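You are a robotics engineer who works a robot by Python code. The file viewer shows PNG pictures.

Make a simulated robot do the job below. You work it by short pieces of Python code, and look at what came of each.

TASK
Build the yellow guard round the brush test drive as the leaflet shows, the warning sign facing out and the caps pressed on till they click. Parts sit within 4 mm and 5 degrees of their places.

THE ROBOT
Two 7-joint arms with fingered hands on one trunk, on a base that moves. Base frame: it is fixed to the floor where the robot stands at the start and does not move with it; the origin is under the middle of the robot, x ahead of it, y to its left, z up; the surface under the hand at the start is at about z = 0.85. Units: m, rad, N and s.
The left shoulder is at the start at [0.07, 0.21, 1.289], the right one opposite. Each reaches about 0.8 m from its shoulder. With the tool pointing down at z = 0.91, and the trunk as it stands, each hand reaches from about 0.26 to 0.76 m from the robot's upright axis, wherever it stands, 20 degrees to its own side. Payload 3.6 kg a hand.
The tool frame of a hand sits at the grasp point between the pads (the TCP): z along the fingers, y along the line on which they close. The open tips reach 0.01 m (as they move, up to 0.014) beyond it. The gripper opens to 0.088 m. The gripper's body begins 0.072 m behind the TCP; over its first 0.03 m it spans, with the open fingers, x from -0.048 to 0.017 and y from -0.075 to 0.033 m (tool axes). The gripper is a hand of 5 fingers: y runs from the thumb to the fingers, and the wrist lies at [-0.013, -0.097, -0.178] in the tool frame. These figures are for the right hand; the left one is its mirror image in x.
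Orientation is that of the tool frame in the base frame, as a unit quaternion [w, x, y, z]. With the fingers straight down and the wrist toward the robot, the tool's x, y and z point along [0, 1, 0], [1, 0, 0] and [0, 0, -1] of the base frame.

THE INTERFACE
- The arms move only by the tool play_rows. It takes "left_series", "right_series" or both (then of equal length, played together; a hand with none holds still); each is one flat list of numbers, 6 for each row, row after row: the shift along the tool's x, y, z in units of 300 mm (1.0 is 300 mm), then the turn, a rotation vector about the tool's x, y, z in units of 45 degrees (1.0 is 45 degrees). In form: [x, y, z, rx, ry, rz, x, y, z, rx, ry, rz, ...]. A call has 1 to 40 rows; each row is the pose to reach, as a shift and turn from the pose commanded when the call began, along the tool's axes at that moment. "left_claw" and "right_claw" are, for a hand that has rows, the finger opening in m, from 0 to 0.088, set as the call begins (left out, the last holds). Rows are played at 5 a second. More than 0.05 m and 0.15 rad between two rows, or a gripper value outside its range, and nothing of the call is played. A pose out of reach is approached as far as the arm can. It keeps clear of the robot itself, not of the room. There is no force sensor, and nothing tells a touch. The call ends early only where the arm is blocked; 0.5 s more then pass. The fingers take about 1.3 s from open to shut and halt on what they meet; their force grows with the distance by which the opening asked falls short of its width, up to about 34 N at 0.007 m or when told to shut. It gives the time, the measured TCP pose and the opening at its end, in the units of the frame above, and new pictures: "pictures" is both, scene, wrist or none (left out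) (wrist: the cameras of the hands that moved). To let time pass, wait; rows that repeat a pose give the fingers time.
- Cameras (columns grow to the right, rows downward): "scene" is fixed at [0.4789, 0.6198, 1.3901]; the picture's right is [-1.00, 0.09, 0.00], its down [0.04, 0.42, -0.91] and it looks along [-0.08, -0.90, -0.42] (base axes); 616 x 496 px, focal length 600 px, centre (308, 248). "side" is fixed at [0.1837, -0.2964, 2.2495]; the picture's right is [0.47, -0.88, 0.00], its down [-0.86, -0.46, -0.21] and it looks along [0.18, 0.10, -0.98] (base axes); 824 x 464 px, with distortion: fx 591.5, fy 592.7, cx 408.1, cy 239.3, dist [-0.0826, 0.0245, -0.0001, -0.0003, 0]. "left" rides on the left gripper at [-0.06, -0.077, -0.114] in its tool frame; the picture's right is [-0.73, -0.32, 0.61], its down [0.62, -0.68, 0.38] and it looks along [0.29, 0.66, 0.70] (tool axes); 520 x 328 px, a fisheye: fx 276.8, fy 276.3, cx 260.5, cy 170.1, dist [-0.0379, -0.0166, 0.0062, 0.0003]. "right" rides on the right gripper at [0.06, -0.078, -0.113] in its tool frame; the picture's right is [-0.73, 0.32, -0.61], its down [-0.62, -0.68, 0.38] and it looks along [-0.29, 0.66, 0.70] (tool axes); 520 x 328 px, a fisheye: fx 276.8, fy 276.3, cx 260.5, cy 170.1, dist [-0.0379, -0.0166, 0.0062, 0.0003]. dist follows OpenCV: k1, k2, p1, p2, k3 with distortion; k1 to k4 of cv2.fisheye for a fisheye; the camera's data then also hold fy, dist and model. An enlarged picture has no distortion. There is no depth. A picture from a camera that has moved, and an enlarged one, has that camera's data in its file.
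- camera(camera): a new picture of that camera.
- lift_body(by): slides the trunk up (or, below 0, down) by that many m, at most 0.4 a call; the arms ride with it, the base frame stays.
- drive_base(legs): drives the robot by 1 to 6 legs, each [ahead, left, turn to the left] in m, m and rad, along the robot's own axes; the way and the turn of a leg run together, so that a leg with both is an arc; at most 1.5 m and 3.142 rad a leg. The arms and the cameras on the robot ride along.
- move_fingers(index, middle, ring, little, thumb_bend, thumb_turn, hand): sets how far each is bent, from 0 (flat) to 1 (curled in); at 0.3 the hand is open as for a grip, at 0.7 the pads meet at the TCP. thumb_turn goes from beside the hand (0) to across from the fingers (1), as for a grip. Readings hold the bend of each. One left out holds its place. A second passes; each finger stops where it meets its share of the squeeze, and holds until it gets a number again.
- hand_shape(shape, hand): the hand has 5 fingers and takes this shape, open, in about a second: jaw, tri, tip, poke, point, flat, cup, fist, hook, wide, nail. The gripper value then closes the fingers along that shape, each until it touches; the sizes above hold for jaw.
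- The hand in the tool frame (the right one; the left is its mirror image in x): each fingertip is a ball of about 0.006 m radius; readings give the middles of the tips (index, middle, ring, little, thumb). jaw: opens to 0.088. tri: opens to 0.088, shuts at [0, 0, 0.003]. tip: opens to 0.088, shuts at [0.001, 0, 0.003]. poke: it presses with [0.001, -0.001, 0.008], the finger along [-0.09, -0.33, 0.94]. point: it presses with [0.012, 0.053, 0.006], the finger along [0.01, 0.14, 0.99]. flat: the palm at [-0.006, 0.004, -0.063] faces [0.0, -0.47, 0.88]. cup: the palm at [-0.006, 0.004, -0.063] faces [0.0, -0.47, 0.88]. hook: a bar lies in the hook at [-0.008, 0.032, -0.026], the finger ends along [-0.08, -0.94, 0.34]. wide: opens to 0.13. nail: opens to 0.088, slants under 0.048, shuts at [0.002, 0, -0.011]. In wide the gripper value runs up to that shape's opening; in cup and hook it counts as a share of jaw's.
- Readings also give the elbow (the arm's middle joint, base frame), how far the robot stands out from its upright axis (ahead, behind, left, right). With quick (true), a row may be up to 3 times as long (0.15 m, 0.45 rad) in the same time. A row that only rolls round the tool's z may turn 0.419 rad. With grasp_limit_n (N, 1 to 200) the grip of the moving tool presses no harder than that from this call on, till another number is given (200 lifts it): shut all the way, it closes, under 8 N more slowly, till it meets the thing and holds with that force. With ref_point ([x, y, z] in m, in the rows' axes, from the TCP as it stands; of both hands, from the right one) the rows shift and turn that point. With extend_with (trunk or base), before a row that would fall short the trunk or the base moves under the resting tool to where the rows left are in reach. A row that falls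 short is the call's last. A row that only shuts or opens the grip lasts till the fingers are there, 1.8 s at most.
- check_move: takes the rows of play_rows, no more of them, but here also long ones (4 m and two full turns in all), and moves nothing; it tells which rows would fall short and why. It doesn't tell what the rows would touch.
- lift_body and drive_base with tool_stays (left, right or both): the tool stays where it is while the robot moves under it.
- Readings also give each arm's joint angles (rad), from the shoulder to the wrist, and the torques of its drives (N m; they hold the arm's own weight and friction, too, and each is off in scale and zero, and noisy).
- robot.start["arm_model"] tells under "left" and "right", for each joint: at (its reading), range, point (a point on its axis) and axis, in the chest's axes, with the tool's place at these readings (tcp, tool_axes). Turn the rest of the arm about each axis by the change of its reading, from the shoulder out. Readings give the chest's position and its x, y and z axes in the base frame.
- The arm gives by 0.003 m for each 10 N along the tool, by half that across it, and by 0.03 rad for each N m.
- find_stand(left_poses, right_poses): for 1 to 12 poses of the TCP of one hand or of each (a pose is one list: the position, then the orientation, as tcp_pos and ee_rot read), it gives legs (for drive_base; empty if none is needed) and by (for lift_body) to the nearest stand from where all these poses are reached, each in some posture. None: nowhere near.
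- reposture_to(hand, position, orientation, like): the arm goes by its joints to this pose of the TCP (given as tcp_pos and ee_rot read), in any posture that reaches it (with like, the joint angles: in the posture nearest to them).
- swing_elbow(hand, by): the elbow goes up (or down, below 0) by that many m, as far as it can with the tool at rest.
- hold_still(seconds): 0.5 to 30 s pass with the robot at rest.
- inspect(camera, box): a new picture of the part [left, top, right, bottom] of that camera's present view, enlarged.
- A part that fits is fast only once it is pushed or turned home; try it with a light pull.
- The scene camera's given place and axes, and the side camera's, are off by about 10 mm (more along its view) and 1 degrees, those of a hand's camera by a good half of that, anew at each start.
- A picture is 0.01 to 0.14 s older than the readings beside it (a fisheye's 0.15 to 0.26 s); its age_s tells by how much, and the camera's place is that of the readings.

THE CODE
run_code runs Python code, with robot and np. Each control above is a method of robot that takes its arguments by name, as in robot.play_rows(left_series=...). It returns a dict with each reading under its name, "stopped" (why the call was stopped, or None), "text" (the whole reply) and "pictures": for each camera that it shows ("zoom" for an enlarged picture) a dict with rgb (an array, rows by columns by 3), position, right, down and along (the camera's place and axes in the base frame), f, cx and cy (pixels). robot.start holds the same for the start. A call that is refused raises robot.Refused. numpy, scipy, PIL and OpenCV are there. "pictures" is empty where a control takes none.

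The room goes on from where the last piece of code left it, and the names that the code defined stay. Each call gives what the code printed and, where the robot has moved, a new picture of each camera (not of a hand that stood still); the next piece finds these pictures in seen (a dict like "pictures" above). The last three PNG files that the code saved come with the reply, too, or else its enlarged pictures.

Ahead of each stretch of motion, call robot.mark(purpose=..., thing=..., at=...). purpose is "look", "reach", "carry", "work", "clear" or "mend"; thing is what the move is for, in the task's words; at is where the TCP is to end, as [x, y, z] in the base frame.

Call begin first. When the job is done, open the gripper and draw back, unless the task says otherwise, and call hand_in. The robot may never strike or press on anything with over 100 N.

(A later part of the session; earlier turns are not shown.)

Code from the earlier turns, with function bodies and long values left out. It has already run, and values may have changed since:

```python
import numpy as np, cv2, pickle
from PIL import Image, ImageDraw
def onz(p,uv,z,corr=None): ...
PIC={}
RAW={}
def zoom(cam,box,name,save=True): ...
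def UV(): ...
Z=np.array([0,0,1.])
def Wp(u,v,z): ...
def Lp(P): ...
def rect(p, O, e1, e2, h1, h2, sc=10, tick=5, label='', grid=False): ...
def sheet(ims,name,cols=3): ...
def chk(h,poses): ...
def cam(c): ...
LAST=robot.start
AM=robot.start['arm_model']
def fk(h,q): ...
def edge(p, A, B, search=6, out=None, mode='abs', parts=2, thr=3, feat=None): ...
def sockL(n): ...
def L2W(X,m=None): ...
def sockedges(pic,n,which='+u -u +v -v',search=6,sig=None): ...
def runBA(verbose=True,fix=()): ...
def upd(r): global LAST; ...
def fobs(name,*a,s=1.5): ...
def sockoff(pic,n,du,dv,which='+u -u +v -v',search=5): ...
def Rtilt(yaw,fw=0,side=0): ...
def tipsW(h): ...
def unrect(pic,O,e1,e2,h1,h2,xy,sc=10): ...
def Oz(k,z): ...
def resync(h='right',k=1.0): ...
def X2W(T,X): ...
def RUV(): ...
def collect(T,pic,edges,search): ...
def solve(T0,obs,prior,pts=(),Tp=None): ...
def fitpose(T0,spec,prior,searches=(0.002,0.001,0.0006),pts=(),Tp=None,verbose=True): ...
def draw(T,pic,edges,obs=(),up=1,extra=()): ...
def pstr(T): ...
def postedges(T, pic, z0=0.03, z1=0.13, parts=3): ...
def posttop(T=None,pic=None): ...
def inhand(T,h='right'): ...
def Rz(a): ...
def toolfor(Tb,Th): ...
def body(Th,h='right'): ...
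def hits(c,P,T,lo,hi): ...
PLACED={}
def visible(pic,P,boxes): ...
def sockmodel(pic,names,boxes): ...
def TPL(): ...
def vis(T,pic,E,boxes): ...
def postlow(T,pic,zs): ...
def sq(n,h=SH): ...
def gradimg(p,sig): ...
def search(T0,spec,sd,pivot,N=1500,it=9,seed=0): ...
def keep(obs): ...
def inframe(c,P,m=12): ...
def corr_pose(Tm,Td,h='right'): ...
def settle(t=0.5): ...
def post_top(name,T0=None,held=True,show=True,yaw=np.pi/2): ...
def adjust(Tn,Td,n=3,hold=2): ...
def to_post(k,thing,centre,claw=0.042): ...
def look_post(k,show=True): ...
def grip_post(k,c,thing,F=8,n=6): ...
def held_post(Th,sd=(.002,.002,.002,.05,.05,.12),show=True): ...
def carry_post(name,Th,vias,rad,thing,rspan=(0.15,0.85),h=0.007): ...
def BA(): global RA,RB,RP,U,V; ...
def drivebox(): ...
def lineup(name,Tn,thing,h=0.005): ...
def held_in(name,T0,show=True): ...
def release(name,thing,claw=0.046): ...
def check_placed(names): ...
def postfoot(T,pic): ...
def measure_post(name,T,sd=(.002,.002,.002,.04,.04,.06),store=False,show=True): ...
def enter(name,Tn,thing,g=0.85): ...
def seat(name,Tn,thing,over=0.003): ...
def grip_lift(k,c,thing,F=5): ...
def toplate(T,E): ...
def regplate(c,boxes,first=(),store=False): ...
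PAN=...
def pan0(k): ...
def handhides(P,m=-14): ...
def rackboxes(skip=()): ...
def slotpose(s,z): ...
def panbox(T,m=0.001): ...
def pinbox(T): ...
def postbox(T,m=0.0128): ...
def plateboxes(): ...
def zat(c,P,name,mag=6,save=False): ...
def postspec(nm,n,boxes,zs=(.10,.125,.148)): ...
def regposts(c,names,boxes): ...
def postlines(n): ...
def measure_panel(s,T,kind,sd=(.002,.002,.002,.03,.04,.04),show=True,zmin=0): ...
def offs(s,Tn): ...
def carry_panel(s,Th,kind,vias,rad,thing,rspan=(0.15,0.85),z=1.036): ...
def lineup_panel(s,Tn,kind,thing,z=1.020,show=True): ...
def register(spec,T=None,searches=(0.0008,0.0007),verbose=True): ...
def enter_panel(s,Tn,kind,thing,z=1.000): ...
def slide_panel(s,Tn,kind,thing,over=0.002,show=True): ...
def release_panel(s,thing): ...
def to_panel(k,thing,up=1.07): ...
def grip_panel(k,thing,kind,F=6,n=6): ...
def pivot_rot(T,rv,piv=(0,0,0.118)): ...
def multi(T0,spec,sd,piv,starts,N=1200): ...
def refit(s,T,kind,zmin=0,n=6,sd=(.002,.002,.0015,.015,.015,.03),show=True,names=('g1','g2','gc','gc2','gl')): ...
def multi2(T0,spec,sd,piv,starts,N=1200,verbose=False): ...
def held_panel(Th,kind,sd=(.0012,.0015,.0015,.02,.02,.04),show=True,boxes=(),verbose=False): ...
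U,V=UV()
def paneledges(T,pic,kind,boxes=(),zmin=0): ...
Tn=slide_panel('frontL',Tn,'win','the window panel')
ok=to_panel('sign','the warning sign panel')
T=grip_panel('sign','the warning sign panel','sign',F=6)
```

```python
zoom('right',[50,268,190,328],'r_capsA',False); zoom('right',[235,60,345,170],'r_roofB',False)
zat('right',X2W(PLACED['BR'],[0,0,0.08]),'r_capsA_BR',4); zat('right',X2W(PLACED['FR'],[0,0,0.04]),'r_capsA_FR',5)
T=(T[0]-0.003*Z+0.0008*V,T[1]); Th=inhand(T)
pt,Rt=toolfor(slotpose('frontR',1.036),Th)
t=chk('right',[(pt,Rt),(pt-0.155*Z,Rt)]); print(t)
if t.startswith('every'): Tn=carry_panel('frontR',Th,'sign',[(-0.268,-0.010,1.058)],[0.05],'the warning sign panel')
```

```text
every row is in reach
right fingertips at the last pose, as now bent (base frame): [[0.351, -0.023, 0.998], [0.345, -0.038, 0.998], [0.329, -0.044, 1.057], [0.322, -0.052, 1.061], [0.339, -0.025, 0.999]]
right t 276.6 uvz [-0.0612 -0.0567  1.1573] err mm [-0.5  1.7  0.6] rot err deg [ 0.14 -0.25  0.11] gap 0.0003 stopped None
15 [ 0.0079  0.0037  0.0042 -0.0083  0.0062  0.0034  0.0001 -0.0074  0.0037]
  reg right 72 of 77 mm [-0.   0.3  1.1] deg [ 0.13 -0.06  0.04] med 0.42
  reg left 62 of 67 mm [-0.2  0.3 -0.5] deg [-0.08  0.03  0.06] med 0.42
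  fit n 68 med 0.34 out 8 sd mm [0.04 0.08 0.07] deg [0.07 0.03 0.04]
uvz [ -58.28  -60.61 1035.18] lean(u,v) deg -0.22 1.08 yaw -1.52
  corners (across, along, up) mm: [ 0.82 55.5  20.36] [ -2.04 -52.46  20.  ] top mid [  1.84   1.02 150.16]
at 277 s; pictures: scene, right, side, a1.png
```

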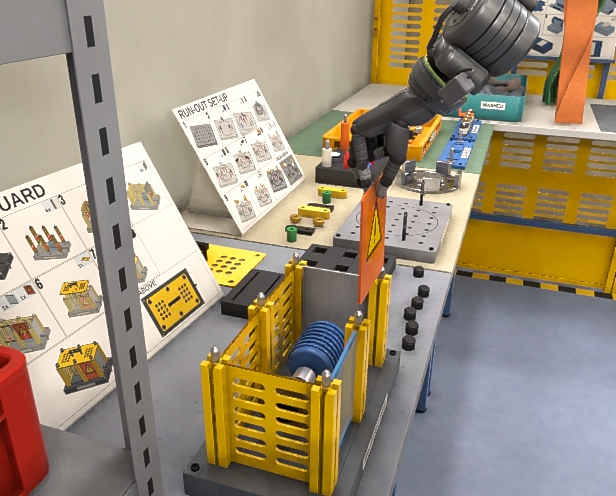

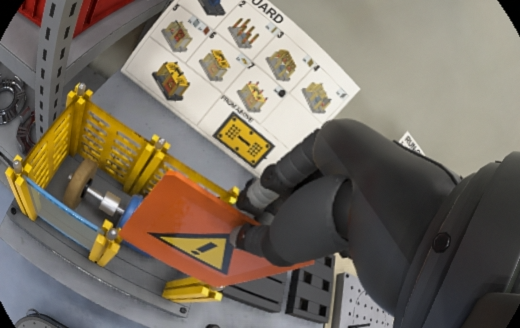

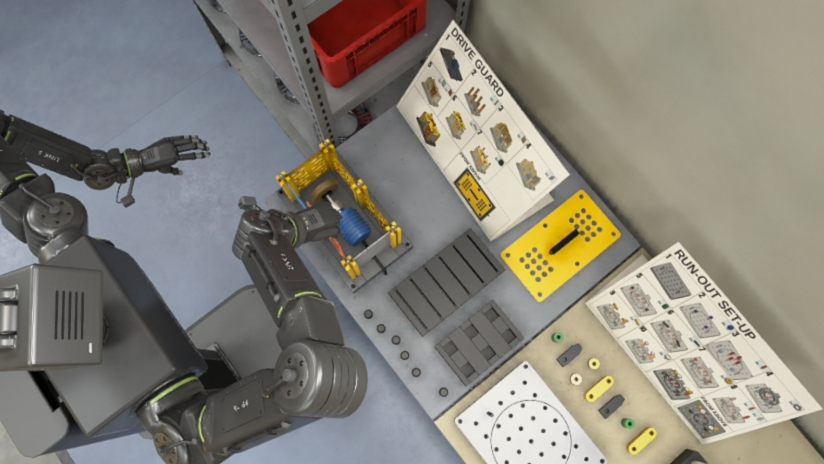

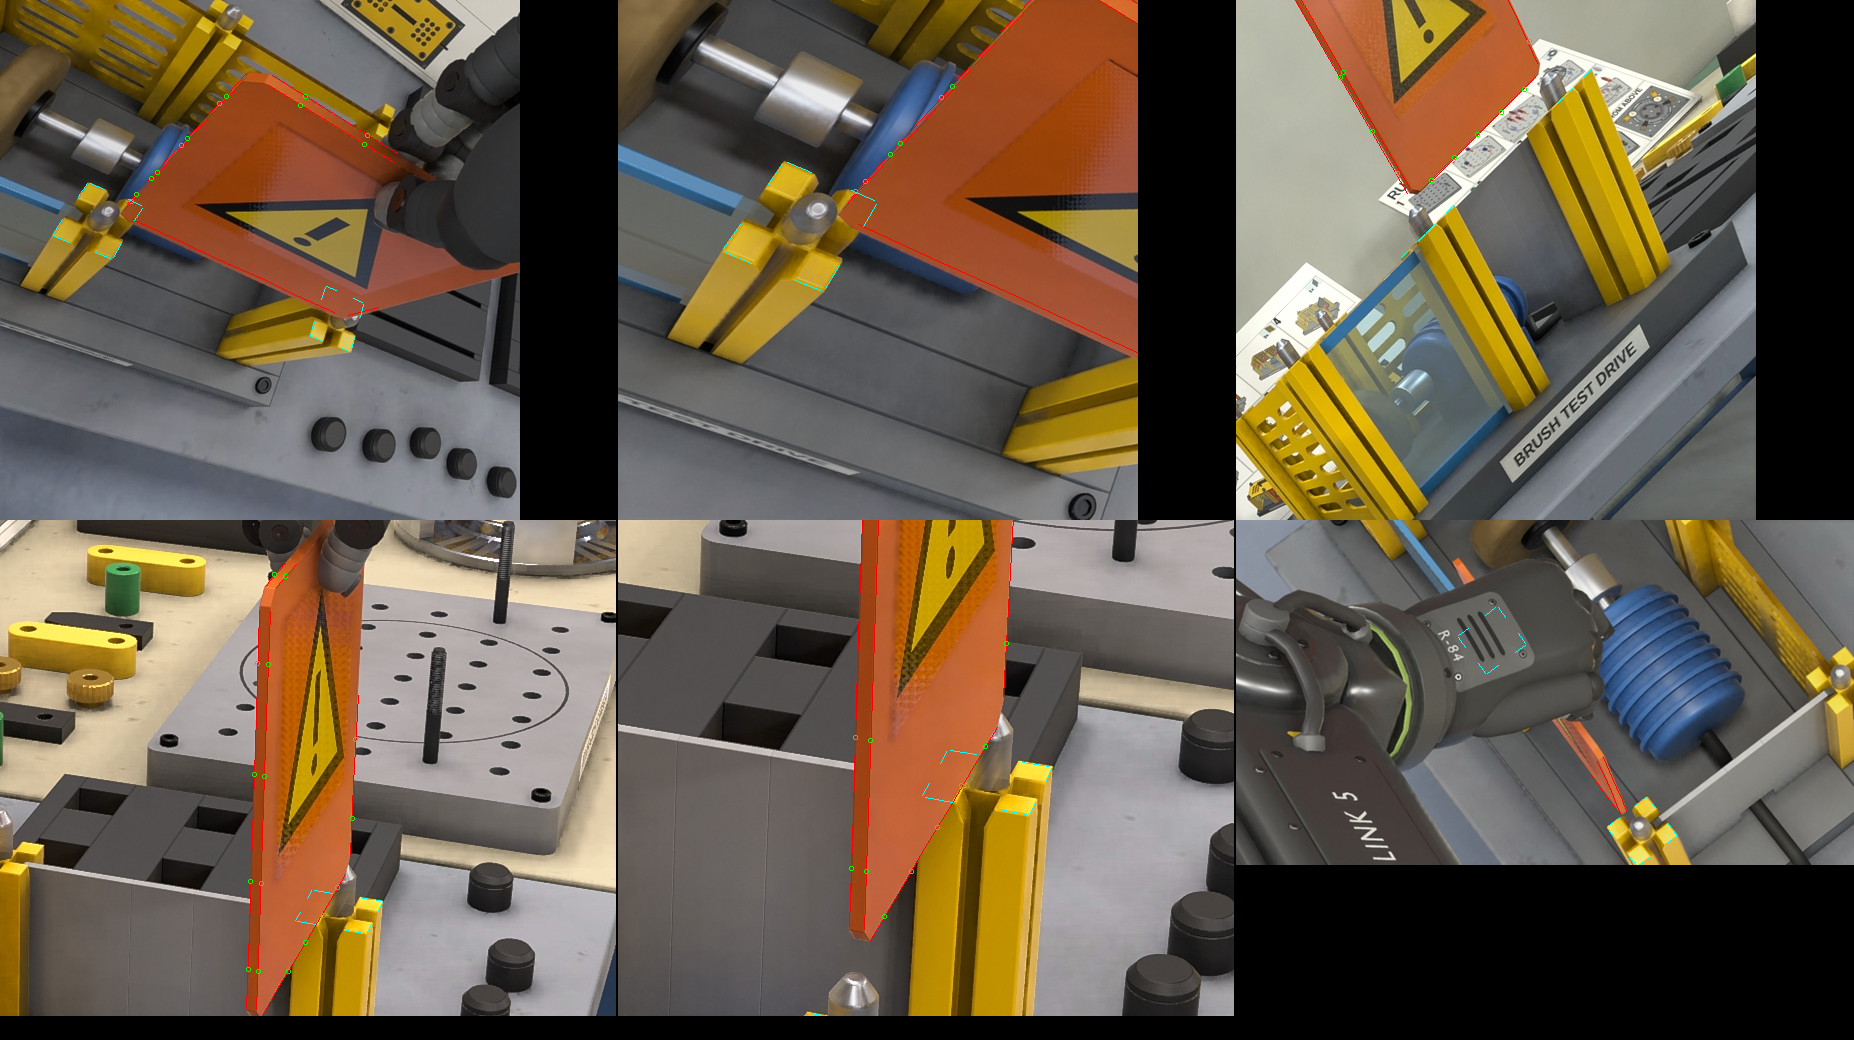

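```python
zat('right',Wp(-0.28,-0.09,0.86),'r_capsB',5); zat('right',Wp(-0.38,-0.09,0.86),'r_capsB2',6)
Tn=lineup_panel('frontR',Tn,'sign','the warning sign panel',z=1.020)
```

```text
right t 278.2 uvz [-0.0627 -0.0597  1.1425] err mm [-1.   0.4  0.9] rot err deg [ 0.28 -0.35  0.02] gap 0.0003 stopped None
[ 0.0074  0.0037  0.0042 -0.0068  0.0048  0.0032  0.0001 -0.0074  0.0037]
  reg right 70 of 73 mm [0.  1.  0.5] deg [0.11 0.02 0.04] med 0.38
  reg left 62 of 67 mm [-0.4  0.3 -0.4] deg [-0.09  0.03  0.08] med 0.41
  fit n 85 med 0.58 out 4 sd mm [0.03 0.12 0.08] deg [0.08 0.03 0.04]
uvz [ -60.91  -62.11 1020.48] lean(u,v) deg -0.03 0.73 yaw 0.15
  corners (across, along, up) mm: [-2.25 52.89  5.51] [ -1.97 -55.11   5.45] top mid [ -0.46  -1.18 135.47]
at 278 s; pictures: scene, right, side, a1.png
```

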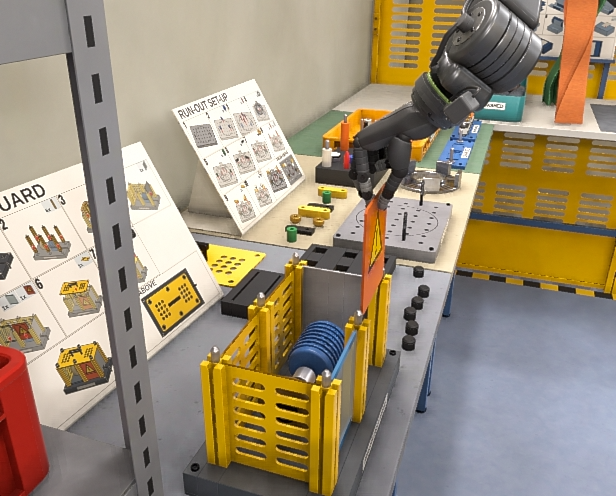

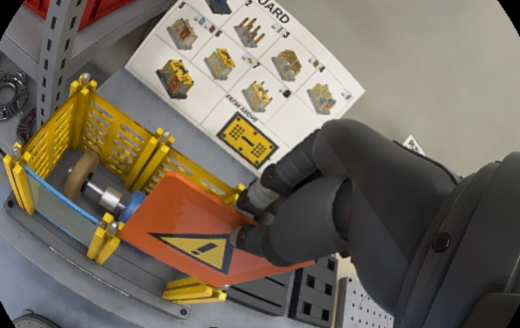

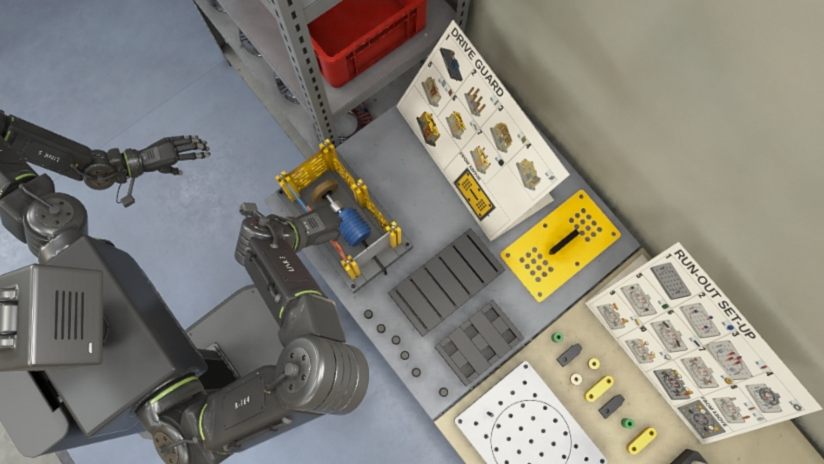

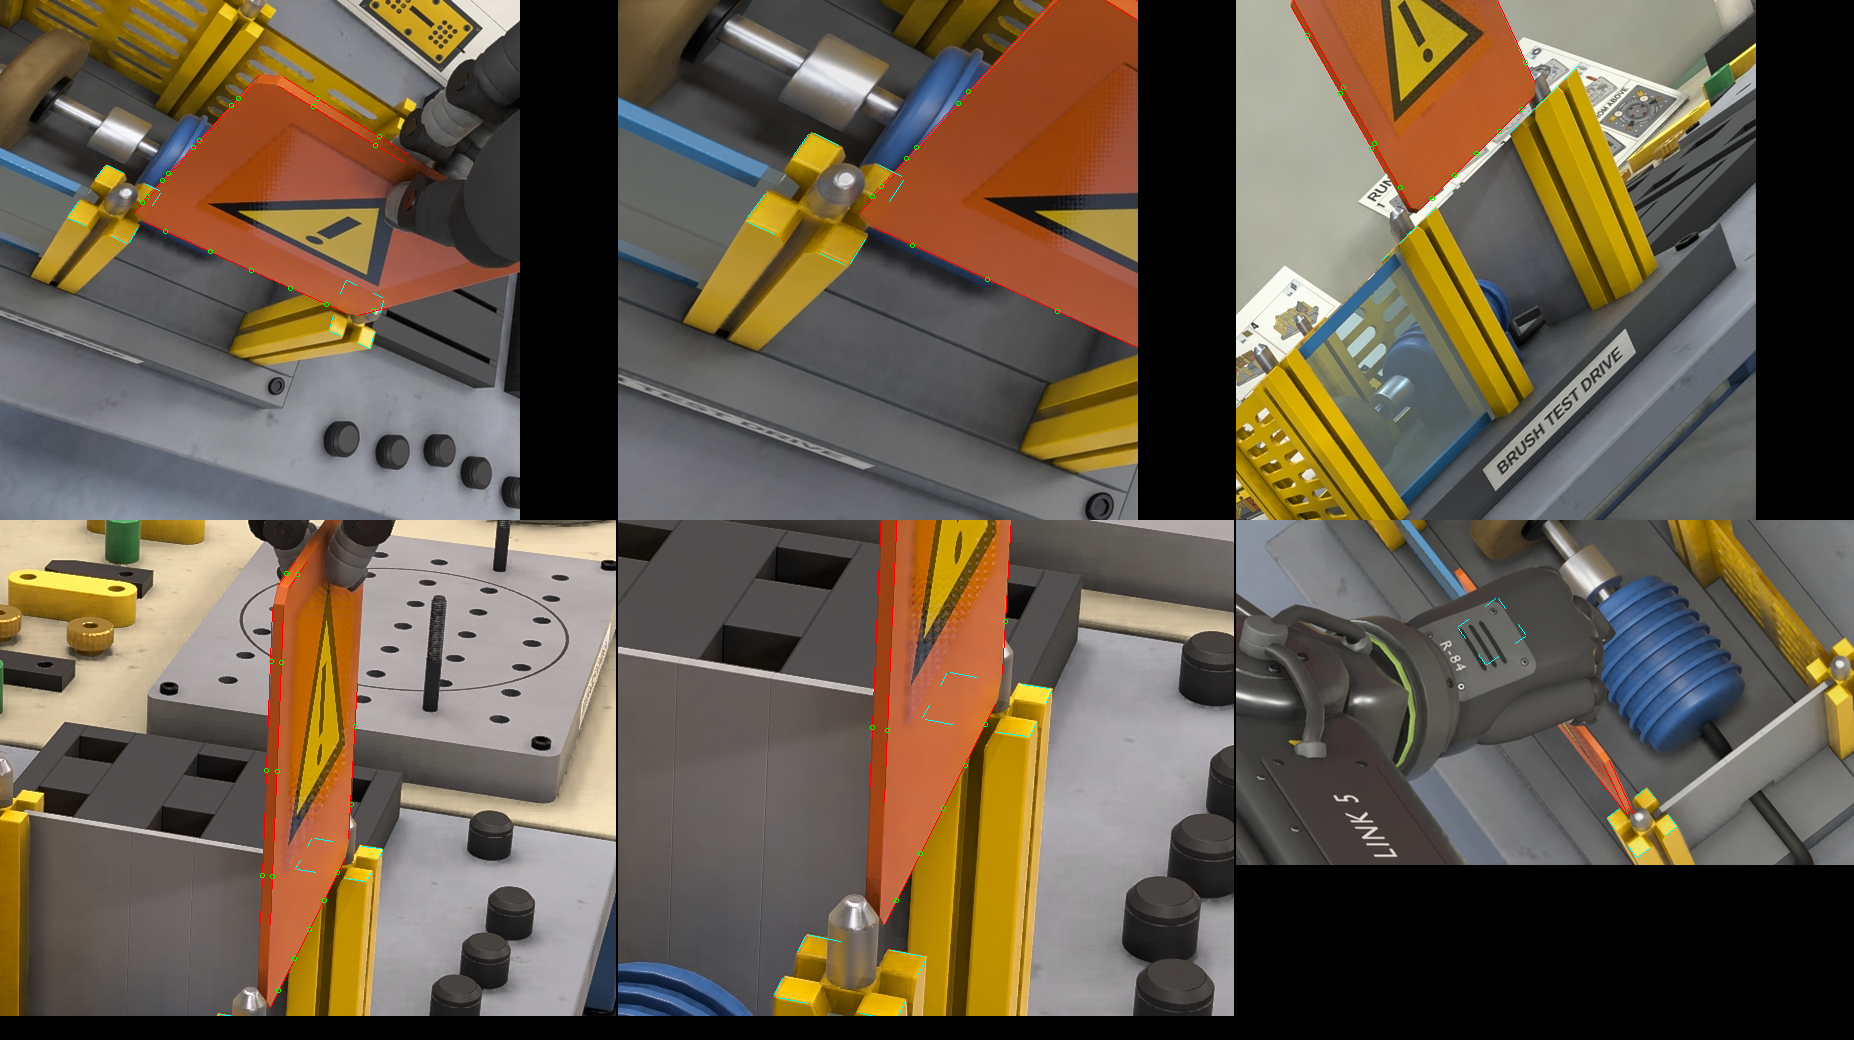

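```python
Tn=enter_panel('frontR',Tn,'sign','the warning sign panel')
```

```text
right t 280.1 uvz [-0.0613 -0.059   1.1206] err mm [-0.7  0.5 -0.5] rot err deg [0.16 0.07 0.09] gap 0.0003 stopped None
[ 0.0072  0.0043  0.0042 -0.0063  0.0061  0.0029  0.0001 -0.0074  0.0037] [8.89, 1.32, 6.6, -3.22, -0.33, -0.32, 0.03]
  reg right 68 of 73 mm [-1.1  0.   0.1] deg [ 0.15 -0.08  0.03] med 0.53
  reg left 60 of 64 mm [-0.4  0.2 -0.3] deg [-0.09  0.04  0.09] med 0.4
  fit n 54 med 0.3 out 1 sd mm [0.05 0.14 0.11] deg [0.12 0.04 0.07]
uvz [-60.63 -60.07 999.79] lean(u,v) deg 0.72 -0.27 yaw 0.99
  corners (across, along, up) mm: [ -1.01  53.16 -15.9 ] [  0.86 -54.81 -14.52] top mid [ -0.68   0.82 114.78]
at 280 s; pictures: scene, right, side, a1.png
```

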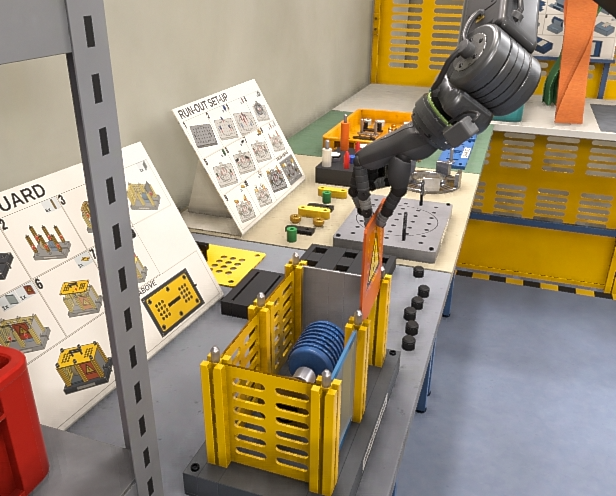

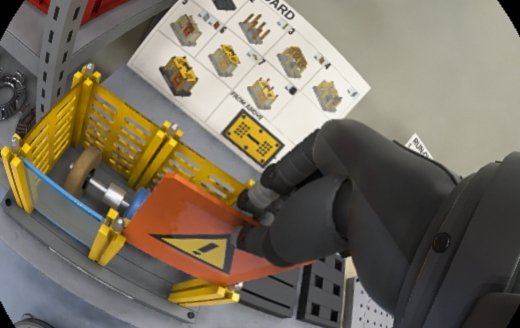

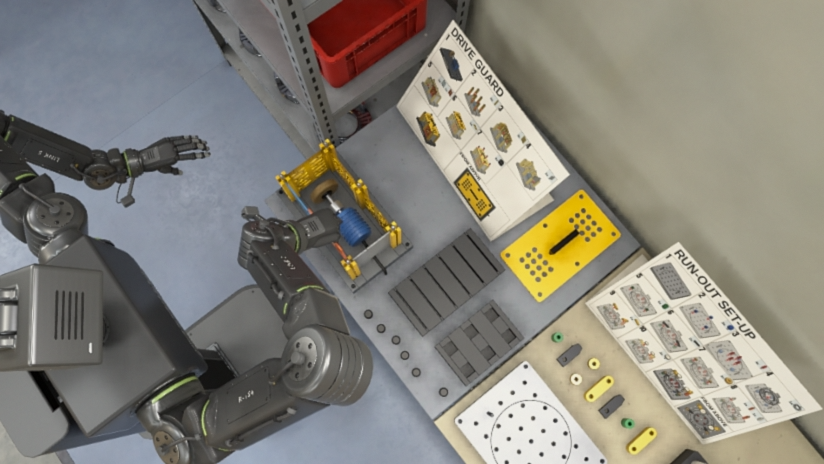

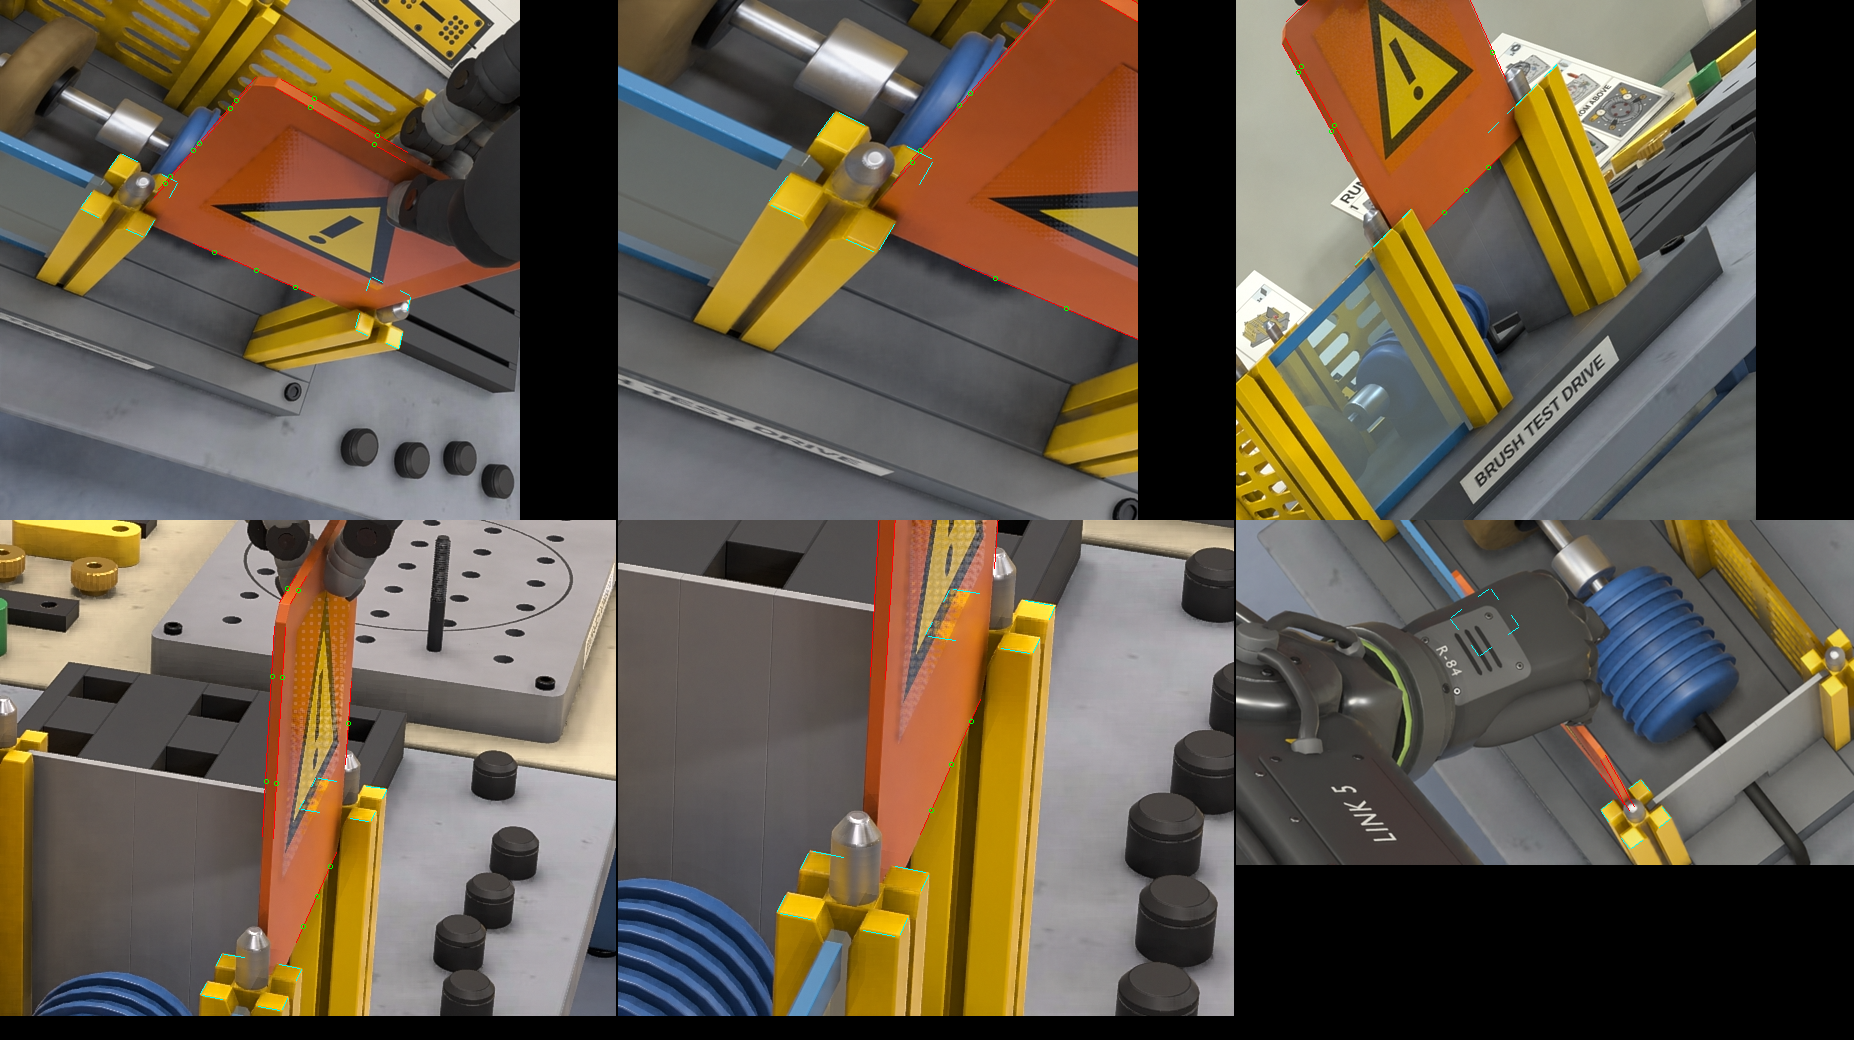

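```python
Tn=slide_panel('frontR',Tn,'sign','the warning sign panel')
```

```text
right t 282.7 uvz [-0.0618 -0.0589  1.0044] err mm [-0.9  0.2  1.9] rot err deg [ 0.07 -0.    0.09] gap 0.0003 stopped None
11 [ 0.0072  0.0043  0.0042 -0.0063  0.0061  0.0029  0.0004 -0.0062  0.0036] [9.01, 0.56, 6.08, -1.34, -0.16, 0.07, -0.02]
  fit n 18 med 0.24 out 0 sd mm [0.11 2.   0.17] deg [0.38 0.08 0.24]
uvz [-59.56 -59.19 884.  ] lean(u,v) deg 0.38 -0.03 yaw -0.41
at 283 s; pictures: scene, right, side, a1.png
```

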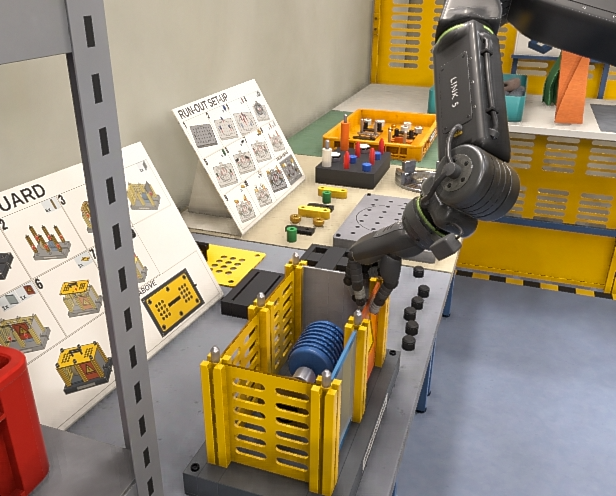

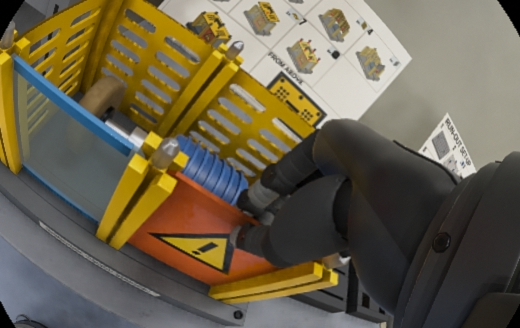

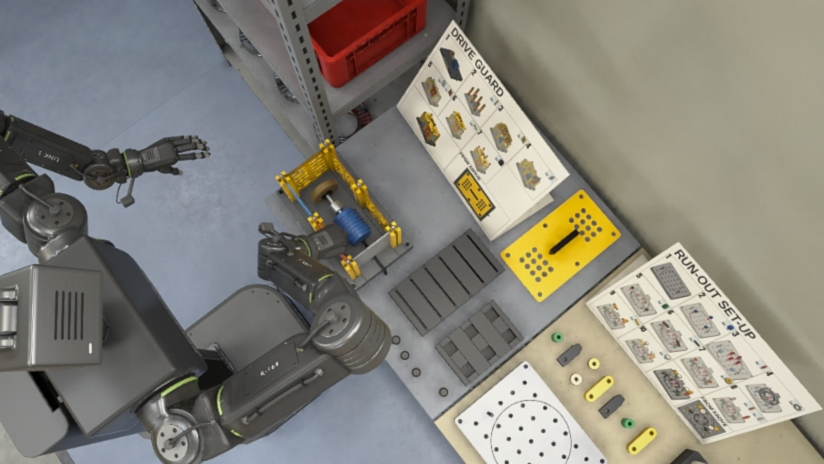

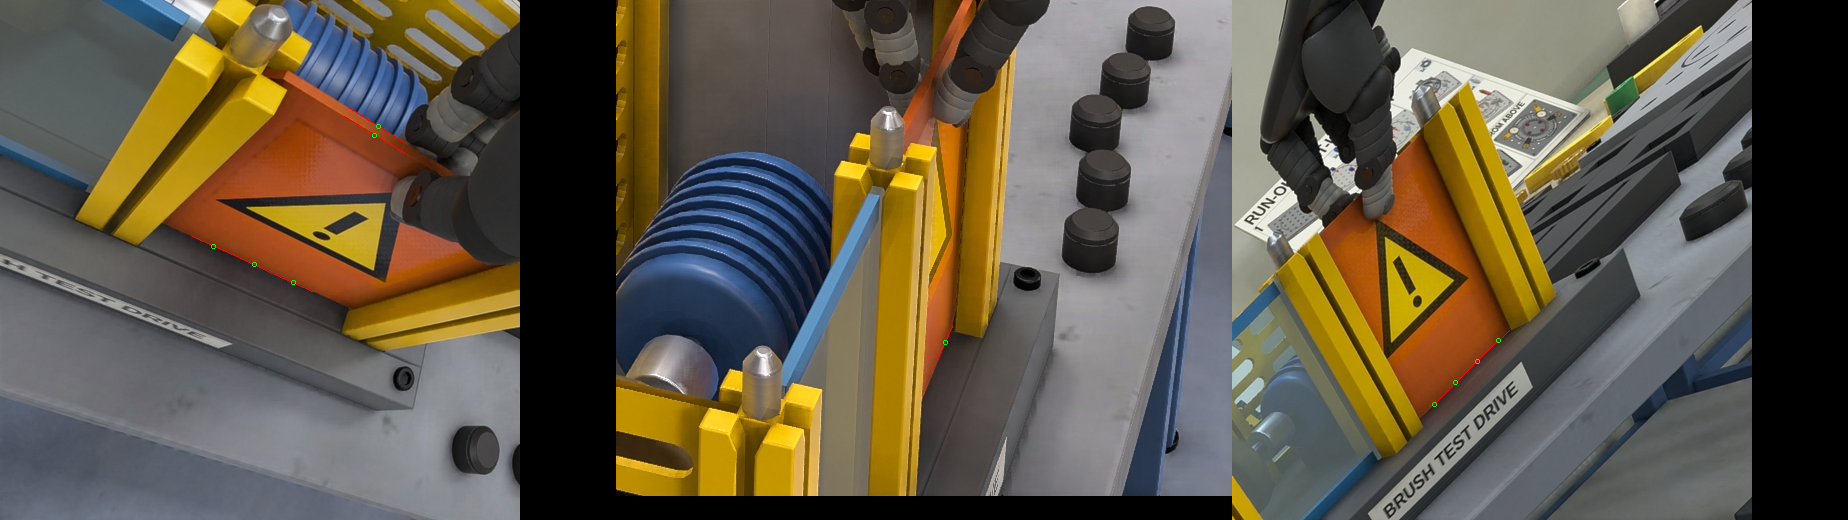

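```python
print(LAST['text'])
U,V=UV()
zat('side',Wp(-0.37,0.374,0.86),'s_roof2',3.2); zat('side',Wp(-0.37,0.374,0.88),'s_roof3',6); zat('scene',Wp(-0.37,0.33,0.87),'c_roof2',6)
im1=rect('s_roof2',Wp(-0.37,0.374,0.857),-U,V,90,145,sc=3.2,tick=10)
im2=rect('s_roof3',Wp(-0.37,0.374,0.894),-U,V,40,70,sc=6,tick=5)
sheet([im1,im2,Image.fromarray(PIC['c_roof2']['rgb'])],'a1')
sheet([Image.fromarray(PIC[n]['rgb']) for n in('r_roofB','r_roof','l_roof')],'a2')
```

```text
clock: 282.7
left_tcp_pos: [0.3583, 0.3621, 0.9591]
left_ee_rot: [0.248, 0.876, 0.399, 0.111]
left_finger_gap: 0.0878
left_shape: jaw
left_bend: [0.3, 0.3, 0.3, 0.3, 0.3, 0.97]
left_fingertips: [[-0.005, 0.0492, 0.0013], [0.0093, 0.0501, 0.0036], [0.0236, 0.05, 0.0005], [0.0362, 0.0484, -0.0154], [0.0005, -0.0498, 0.0008]]
left_joint angles: [1.033, 1.826, -2.229, 2.293, -1.559, -0.684, 2.557]
left_joint torques: [1.1, 4.24, 2.58, 3.8, -0.07, -0.64, 0.21]
left_elbow: [0.1743, 0.6425, 1.3041]
right_tcp_pos: [0.343, -0.0286, 1.0044]
right_ee_rot: [0.028, 0.863, 0.504, 0.016]
right_finger_gap: 0.0003
right_shape: tri
right_bend: [0.68, 0.7, 1.0, 1.0, 0.7, 1.0]
right_fingertips: [[0.0072, 0.0043, 0.0042], [-0.0063, 0.0061, 0.0029], [-0.0202, -0.0045, -0.055], [-0.0306, -0.0054, -0.059], [0.0004, -0.0062, 0.0036]]
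right_joint angles: [1.908, 0.202, -2.304, 2.159, 0.806, -1.244, 2.323]
right_joint torques: [9.01, 0.56, 6.08, -1.34, -0.16, 0.07, -0.02]
right_elbow: [0.1887, -0.1964, 1.37]
right joints allow a turn about the tool's z of: [1.571, -1.222]
trunk travel left (down, up): [-0.825, 0.115]
robot x, y, heading: [-0.0507, 0.1784, -0.414]
stands out: [0.478, 0.267, 0.584, 0.322]
chest position: [-0.0451, 0.1785, 1.2878]
chest axes: [[0.9153, -0.4028, -0.0013], [0.4028, 0.9153, -0.0012], [0.0017, 0.0006, 1.0]]
at 283 s; pictures: a1.png, a2.png
```

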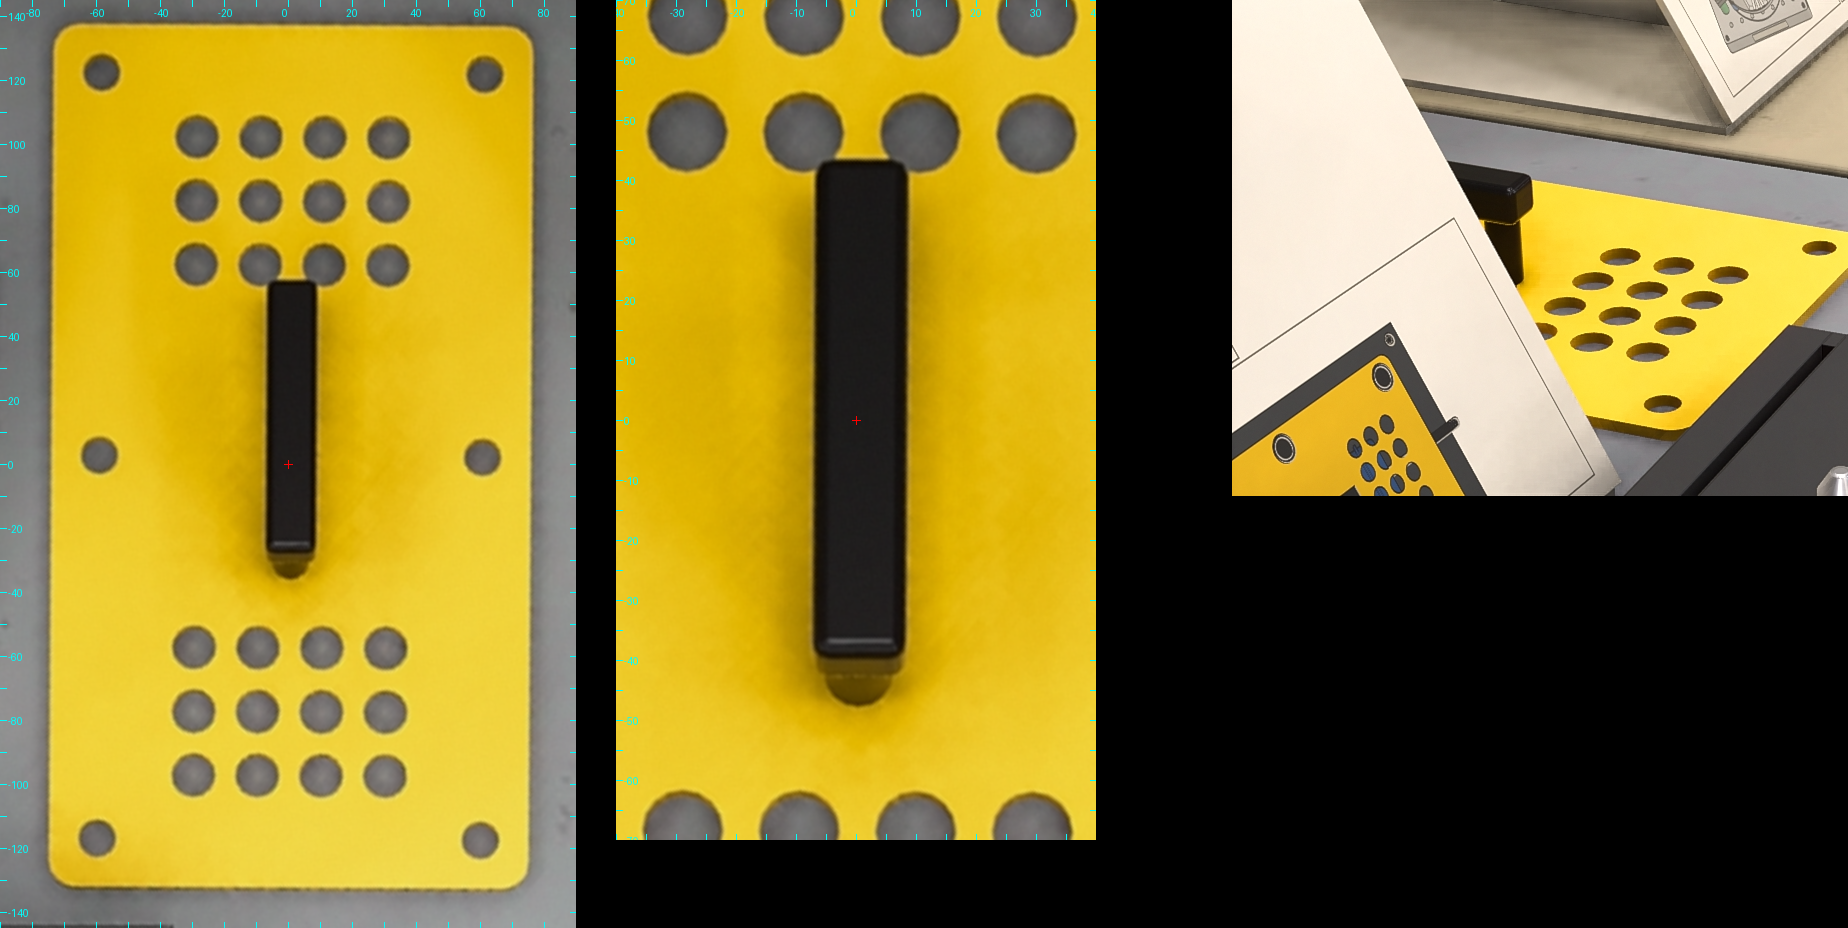

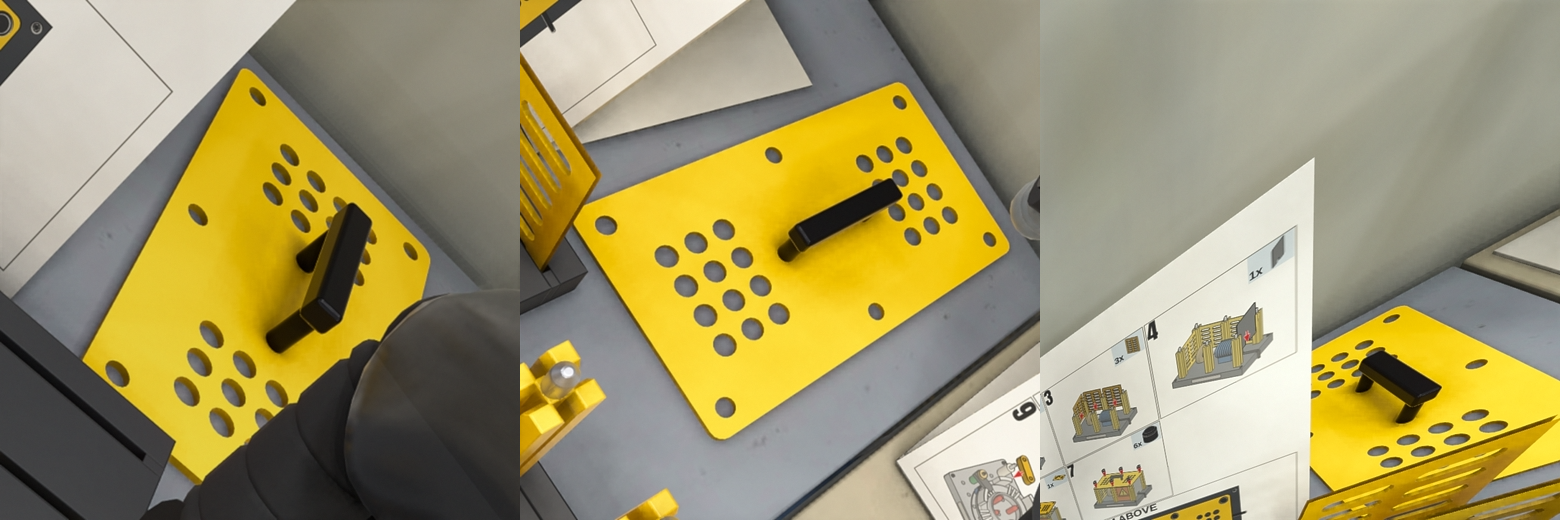

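```python
cam('left'); Image.fromarray(RAW['left']['rgb']).resize((1040,656),Image.BICUBIC).save('a1.png')
zoom('side',[150,250,470,464],'s_base'); zoom('scene',[380,250,520,496],'c_legs')
m=AM['right']; P=np.array(m['point']); print(np.round(P,3)); print(np.round(m['range'],2))
print('upper',np.linalg.norm(P[3]-P[1]),'fore',np.linalg.norm(P[5]-P[3]))
print(robot.start['text'][:1800])
```

```text
[[ 0.068 -0.14   0.   ]
 [ 0.068 -0.208  0.001]
 [ 0.022 -0.285  0.024]
 [-0.06  -0.475  0.088]
 [ 0.035 -0.492  0.107]
 [ 0.231 -0.471  0.123]
 [ 0.264 -0.471  0.08 ]]
[[-1.15  2.97]
 [-0.4   2.57]
 [-2.57  2.57]
 [ 0.03  2.51]
 [-2.86  2.86]
 [-1.41  1.41]
 [-3.    3.  ]]
upper 0.3081729546861631 fore 0.29266846430731136
clock: 0.0
left_tcp_pos: [0.4735, -0.0121, 1.1864]
left_ee_rot: [-0.001, 0.707, 0.708, -0.001]
left_finger_gap: 0.0876
left_shape: jaw
left_bend: [0.3, 0.3, 0.3, 0.3, 0.3, 0.97]
left_fingertips: [[-0.005, 0.0492, 0.0013], [0.0093, 0.0501, 0.0036], [0.0236, 0.05, 0.0005], [0.0362, 0.0484, -0.0154], [0.0005, -0.0498, 0.0008]]
left_joint angles: [2.07, 0.342, -1.833, 1.983, 1.316, -1.346, 1.689]
left_joint torques: [9.79, 0.73, 4.96, -2.38, -0.3, -0.16, 0.21]
left_elbow: [0.3321, 0.2893, 1.4266]
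right_tcp_pos: [0.3328, -0.4621, 1.2332]
right_ee_rot: [-0.002, 0.707, 0.708, 0.0]
right_finger_gap: 0.0875
right_shape: jaw
right_bend: [0.3, 0.3, 0.3, 0.3, 0.3, 0.97]
right_fingertips: [[0.0054, 0.0496, 0.002], [-0.0091, 0.0496, 0.003], [-0.0229, 0.0497, -0.0009], [-0.036, 0.0487, -0.0162], [-0.0002, -0.0498, 0.0016]]
right_joint angles: [1.091, 2.166, -0.876, 2.164, 1.871, -1.012, 0.127]
right_joint torques: [0.36, 4.3, 8.24, -2.75, 0.11, 0.7, 0.01]
right_elbow: [-0.0547, -0.4762, 1.3754]
trunk travel left (down, up): [-0.825, 0.115]
robot x, y, heading: [-0.0012, -0.0024, -0.003]
stands out: [0.538, 0.267, 0.346, 0.552]
chest position: [0.0021, -0.0016, 1.2893]
chest axes: [[1.0, 0.0, -0.0016], [0.0, 1.0, 0.0015], [0.0016, -0.0015, 1.0]]
at 283 s; pictures: a1.png, s_base.png, c_legs.png
```

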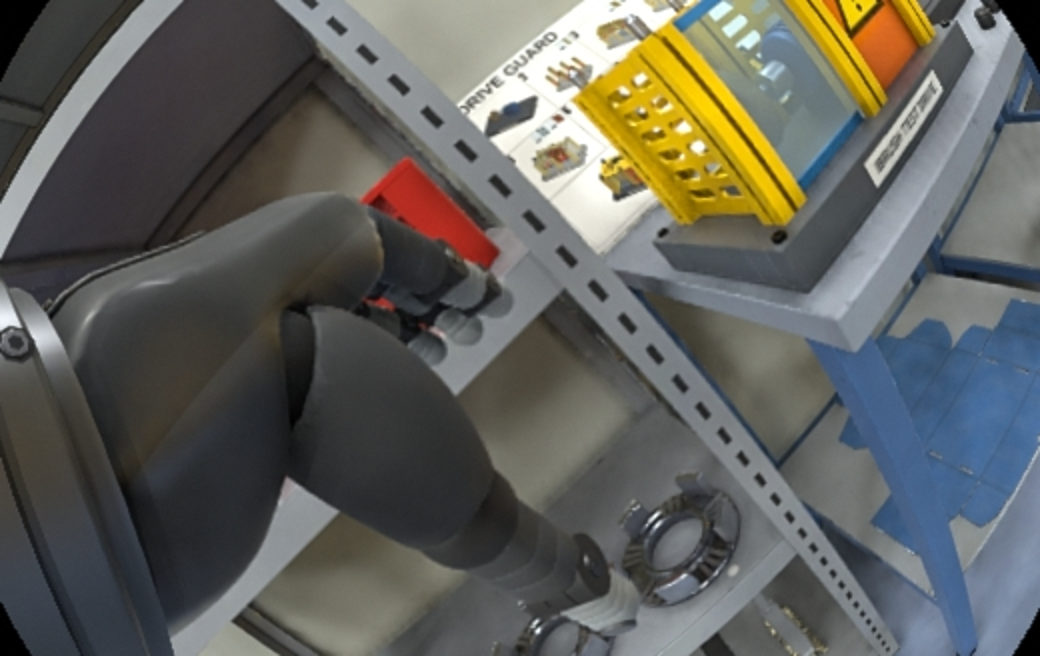

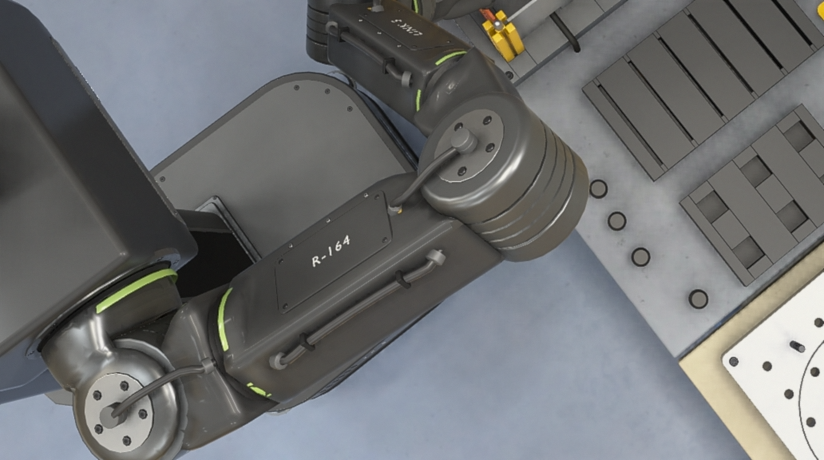

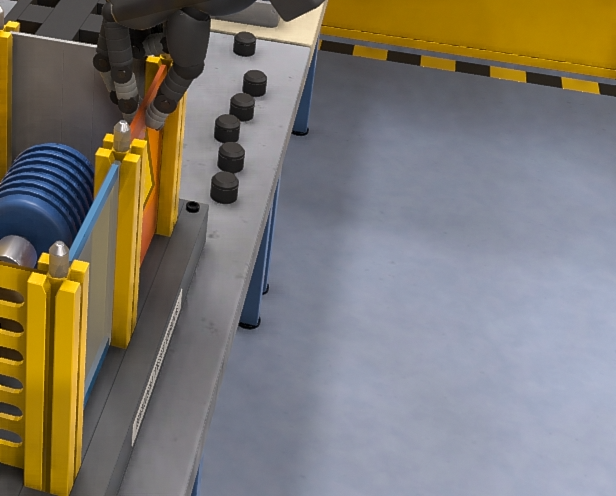

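```python
p=PIC['s_base']
print('table corner',Lp(onz(p,(680,358),0.853)),'edge',Lp(onz(p,(575,232),0.853)))
p=PIC['c_legs']
for uv in[(250,326),(264,291),(302,133)]: print('leg foot',Lp(onz(p,uv,0.0)))
p=RAW['left']; print('left leg foot',Lp(onz(p,(965/2,655/2),0.0)))
rx,ry,rh=LAST['robot x, y, heading']; print('robot',Lp([rx,ry,0]))
Rb=Rz(rh)
p=PIC['start_side']
for z in(0.15,0.2,0.25,0.3):
    print(z,[np.round((Rb.T@(onz(RAW['side'],uv,z)-[rx,ry,0]))[:2],3) for uv in[(186,332),(235,292),(262,285),(283,295),(328,350),(333,368),(320,395),(290,418)]])
Image.fromarray(p['rgb']).save('a1.png')
```

```text
table corner [-0.4989 -0.1193  0.853 ] edge [-0.3231 -0.1266  0.853 ]
leg foot [-1.112  -0.0404  0.    ]
leg foot [-1.2144 -0.0485  0.    ]
leg foot [-1.7866 -0.0427  0.    ]
left leg foot [ 0.1295 -0.0446  0.    ]
robot [-0.0317 -0.5026  0.    ]
0.15 [array([-0.132,  0.242]), array([0.089, 0.25 ]), array([0.18, 0.21]), array([0.218, 0.134]), array([ 0.229, -0.12 ]), array([ 0.205, -0.18 ]), array([ 0.114, -0.225]), array([-0.013, -0.223])]
0.2 [array([-0.12 ,  0.228]), array([0.096, 0.236]), array([0.185, 0.197]), array([0.223, 0.123]), array([ 0.233, -0.125]), array([ 0.21 , -0.184]), array([ 0.121, -0.228]), array([-0.004, -0.226])]
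0.25 [array([-0.107,  0.215]), array([0.103, 0.222]), array([0.19 , 0.184]), array([0.227, 0.112]), array([ 0.237, -0.13 ]), array([ 0.215, -0.187]), array([ 0.128, -0.23 ]), array([ 0.006, -0.229])]
0.3 [array([-0.094,  0.201]), array([0.111, 0.208]), array([0.196, 0.171]), array([0.231, 0.101]), array([ 0.241, -0.135]), array([ 0.219, -0.191]), array([ 0.135, -0.233]), array([ 0.016, -0.231])]
at 283 s; pictures: a1.png
```

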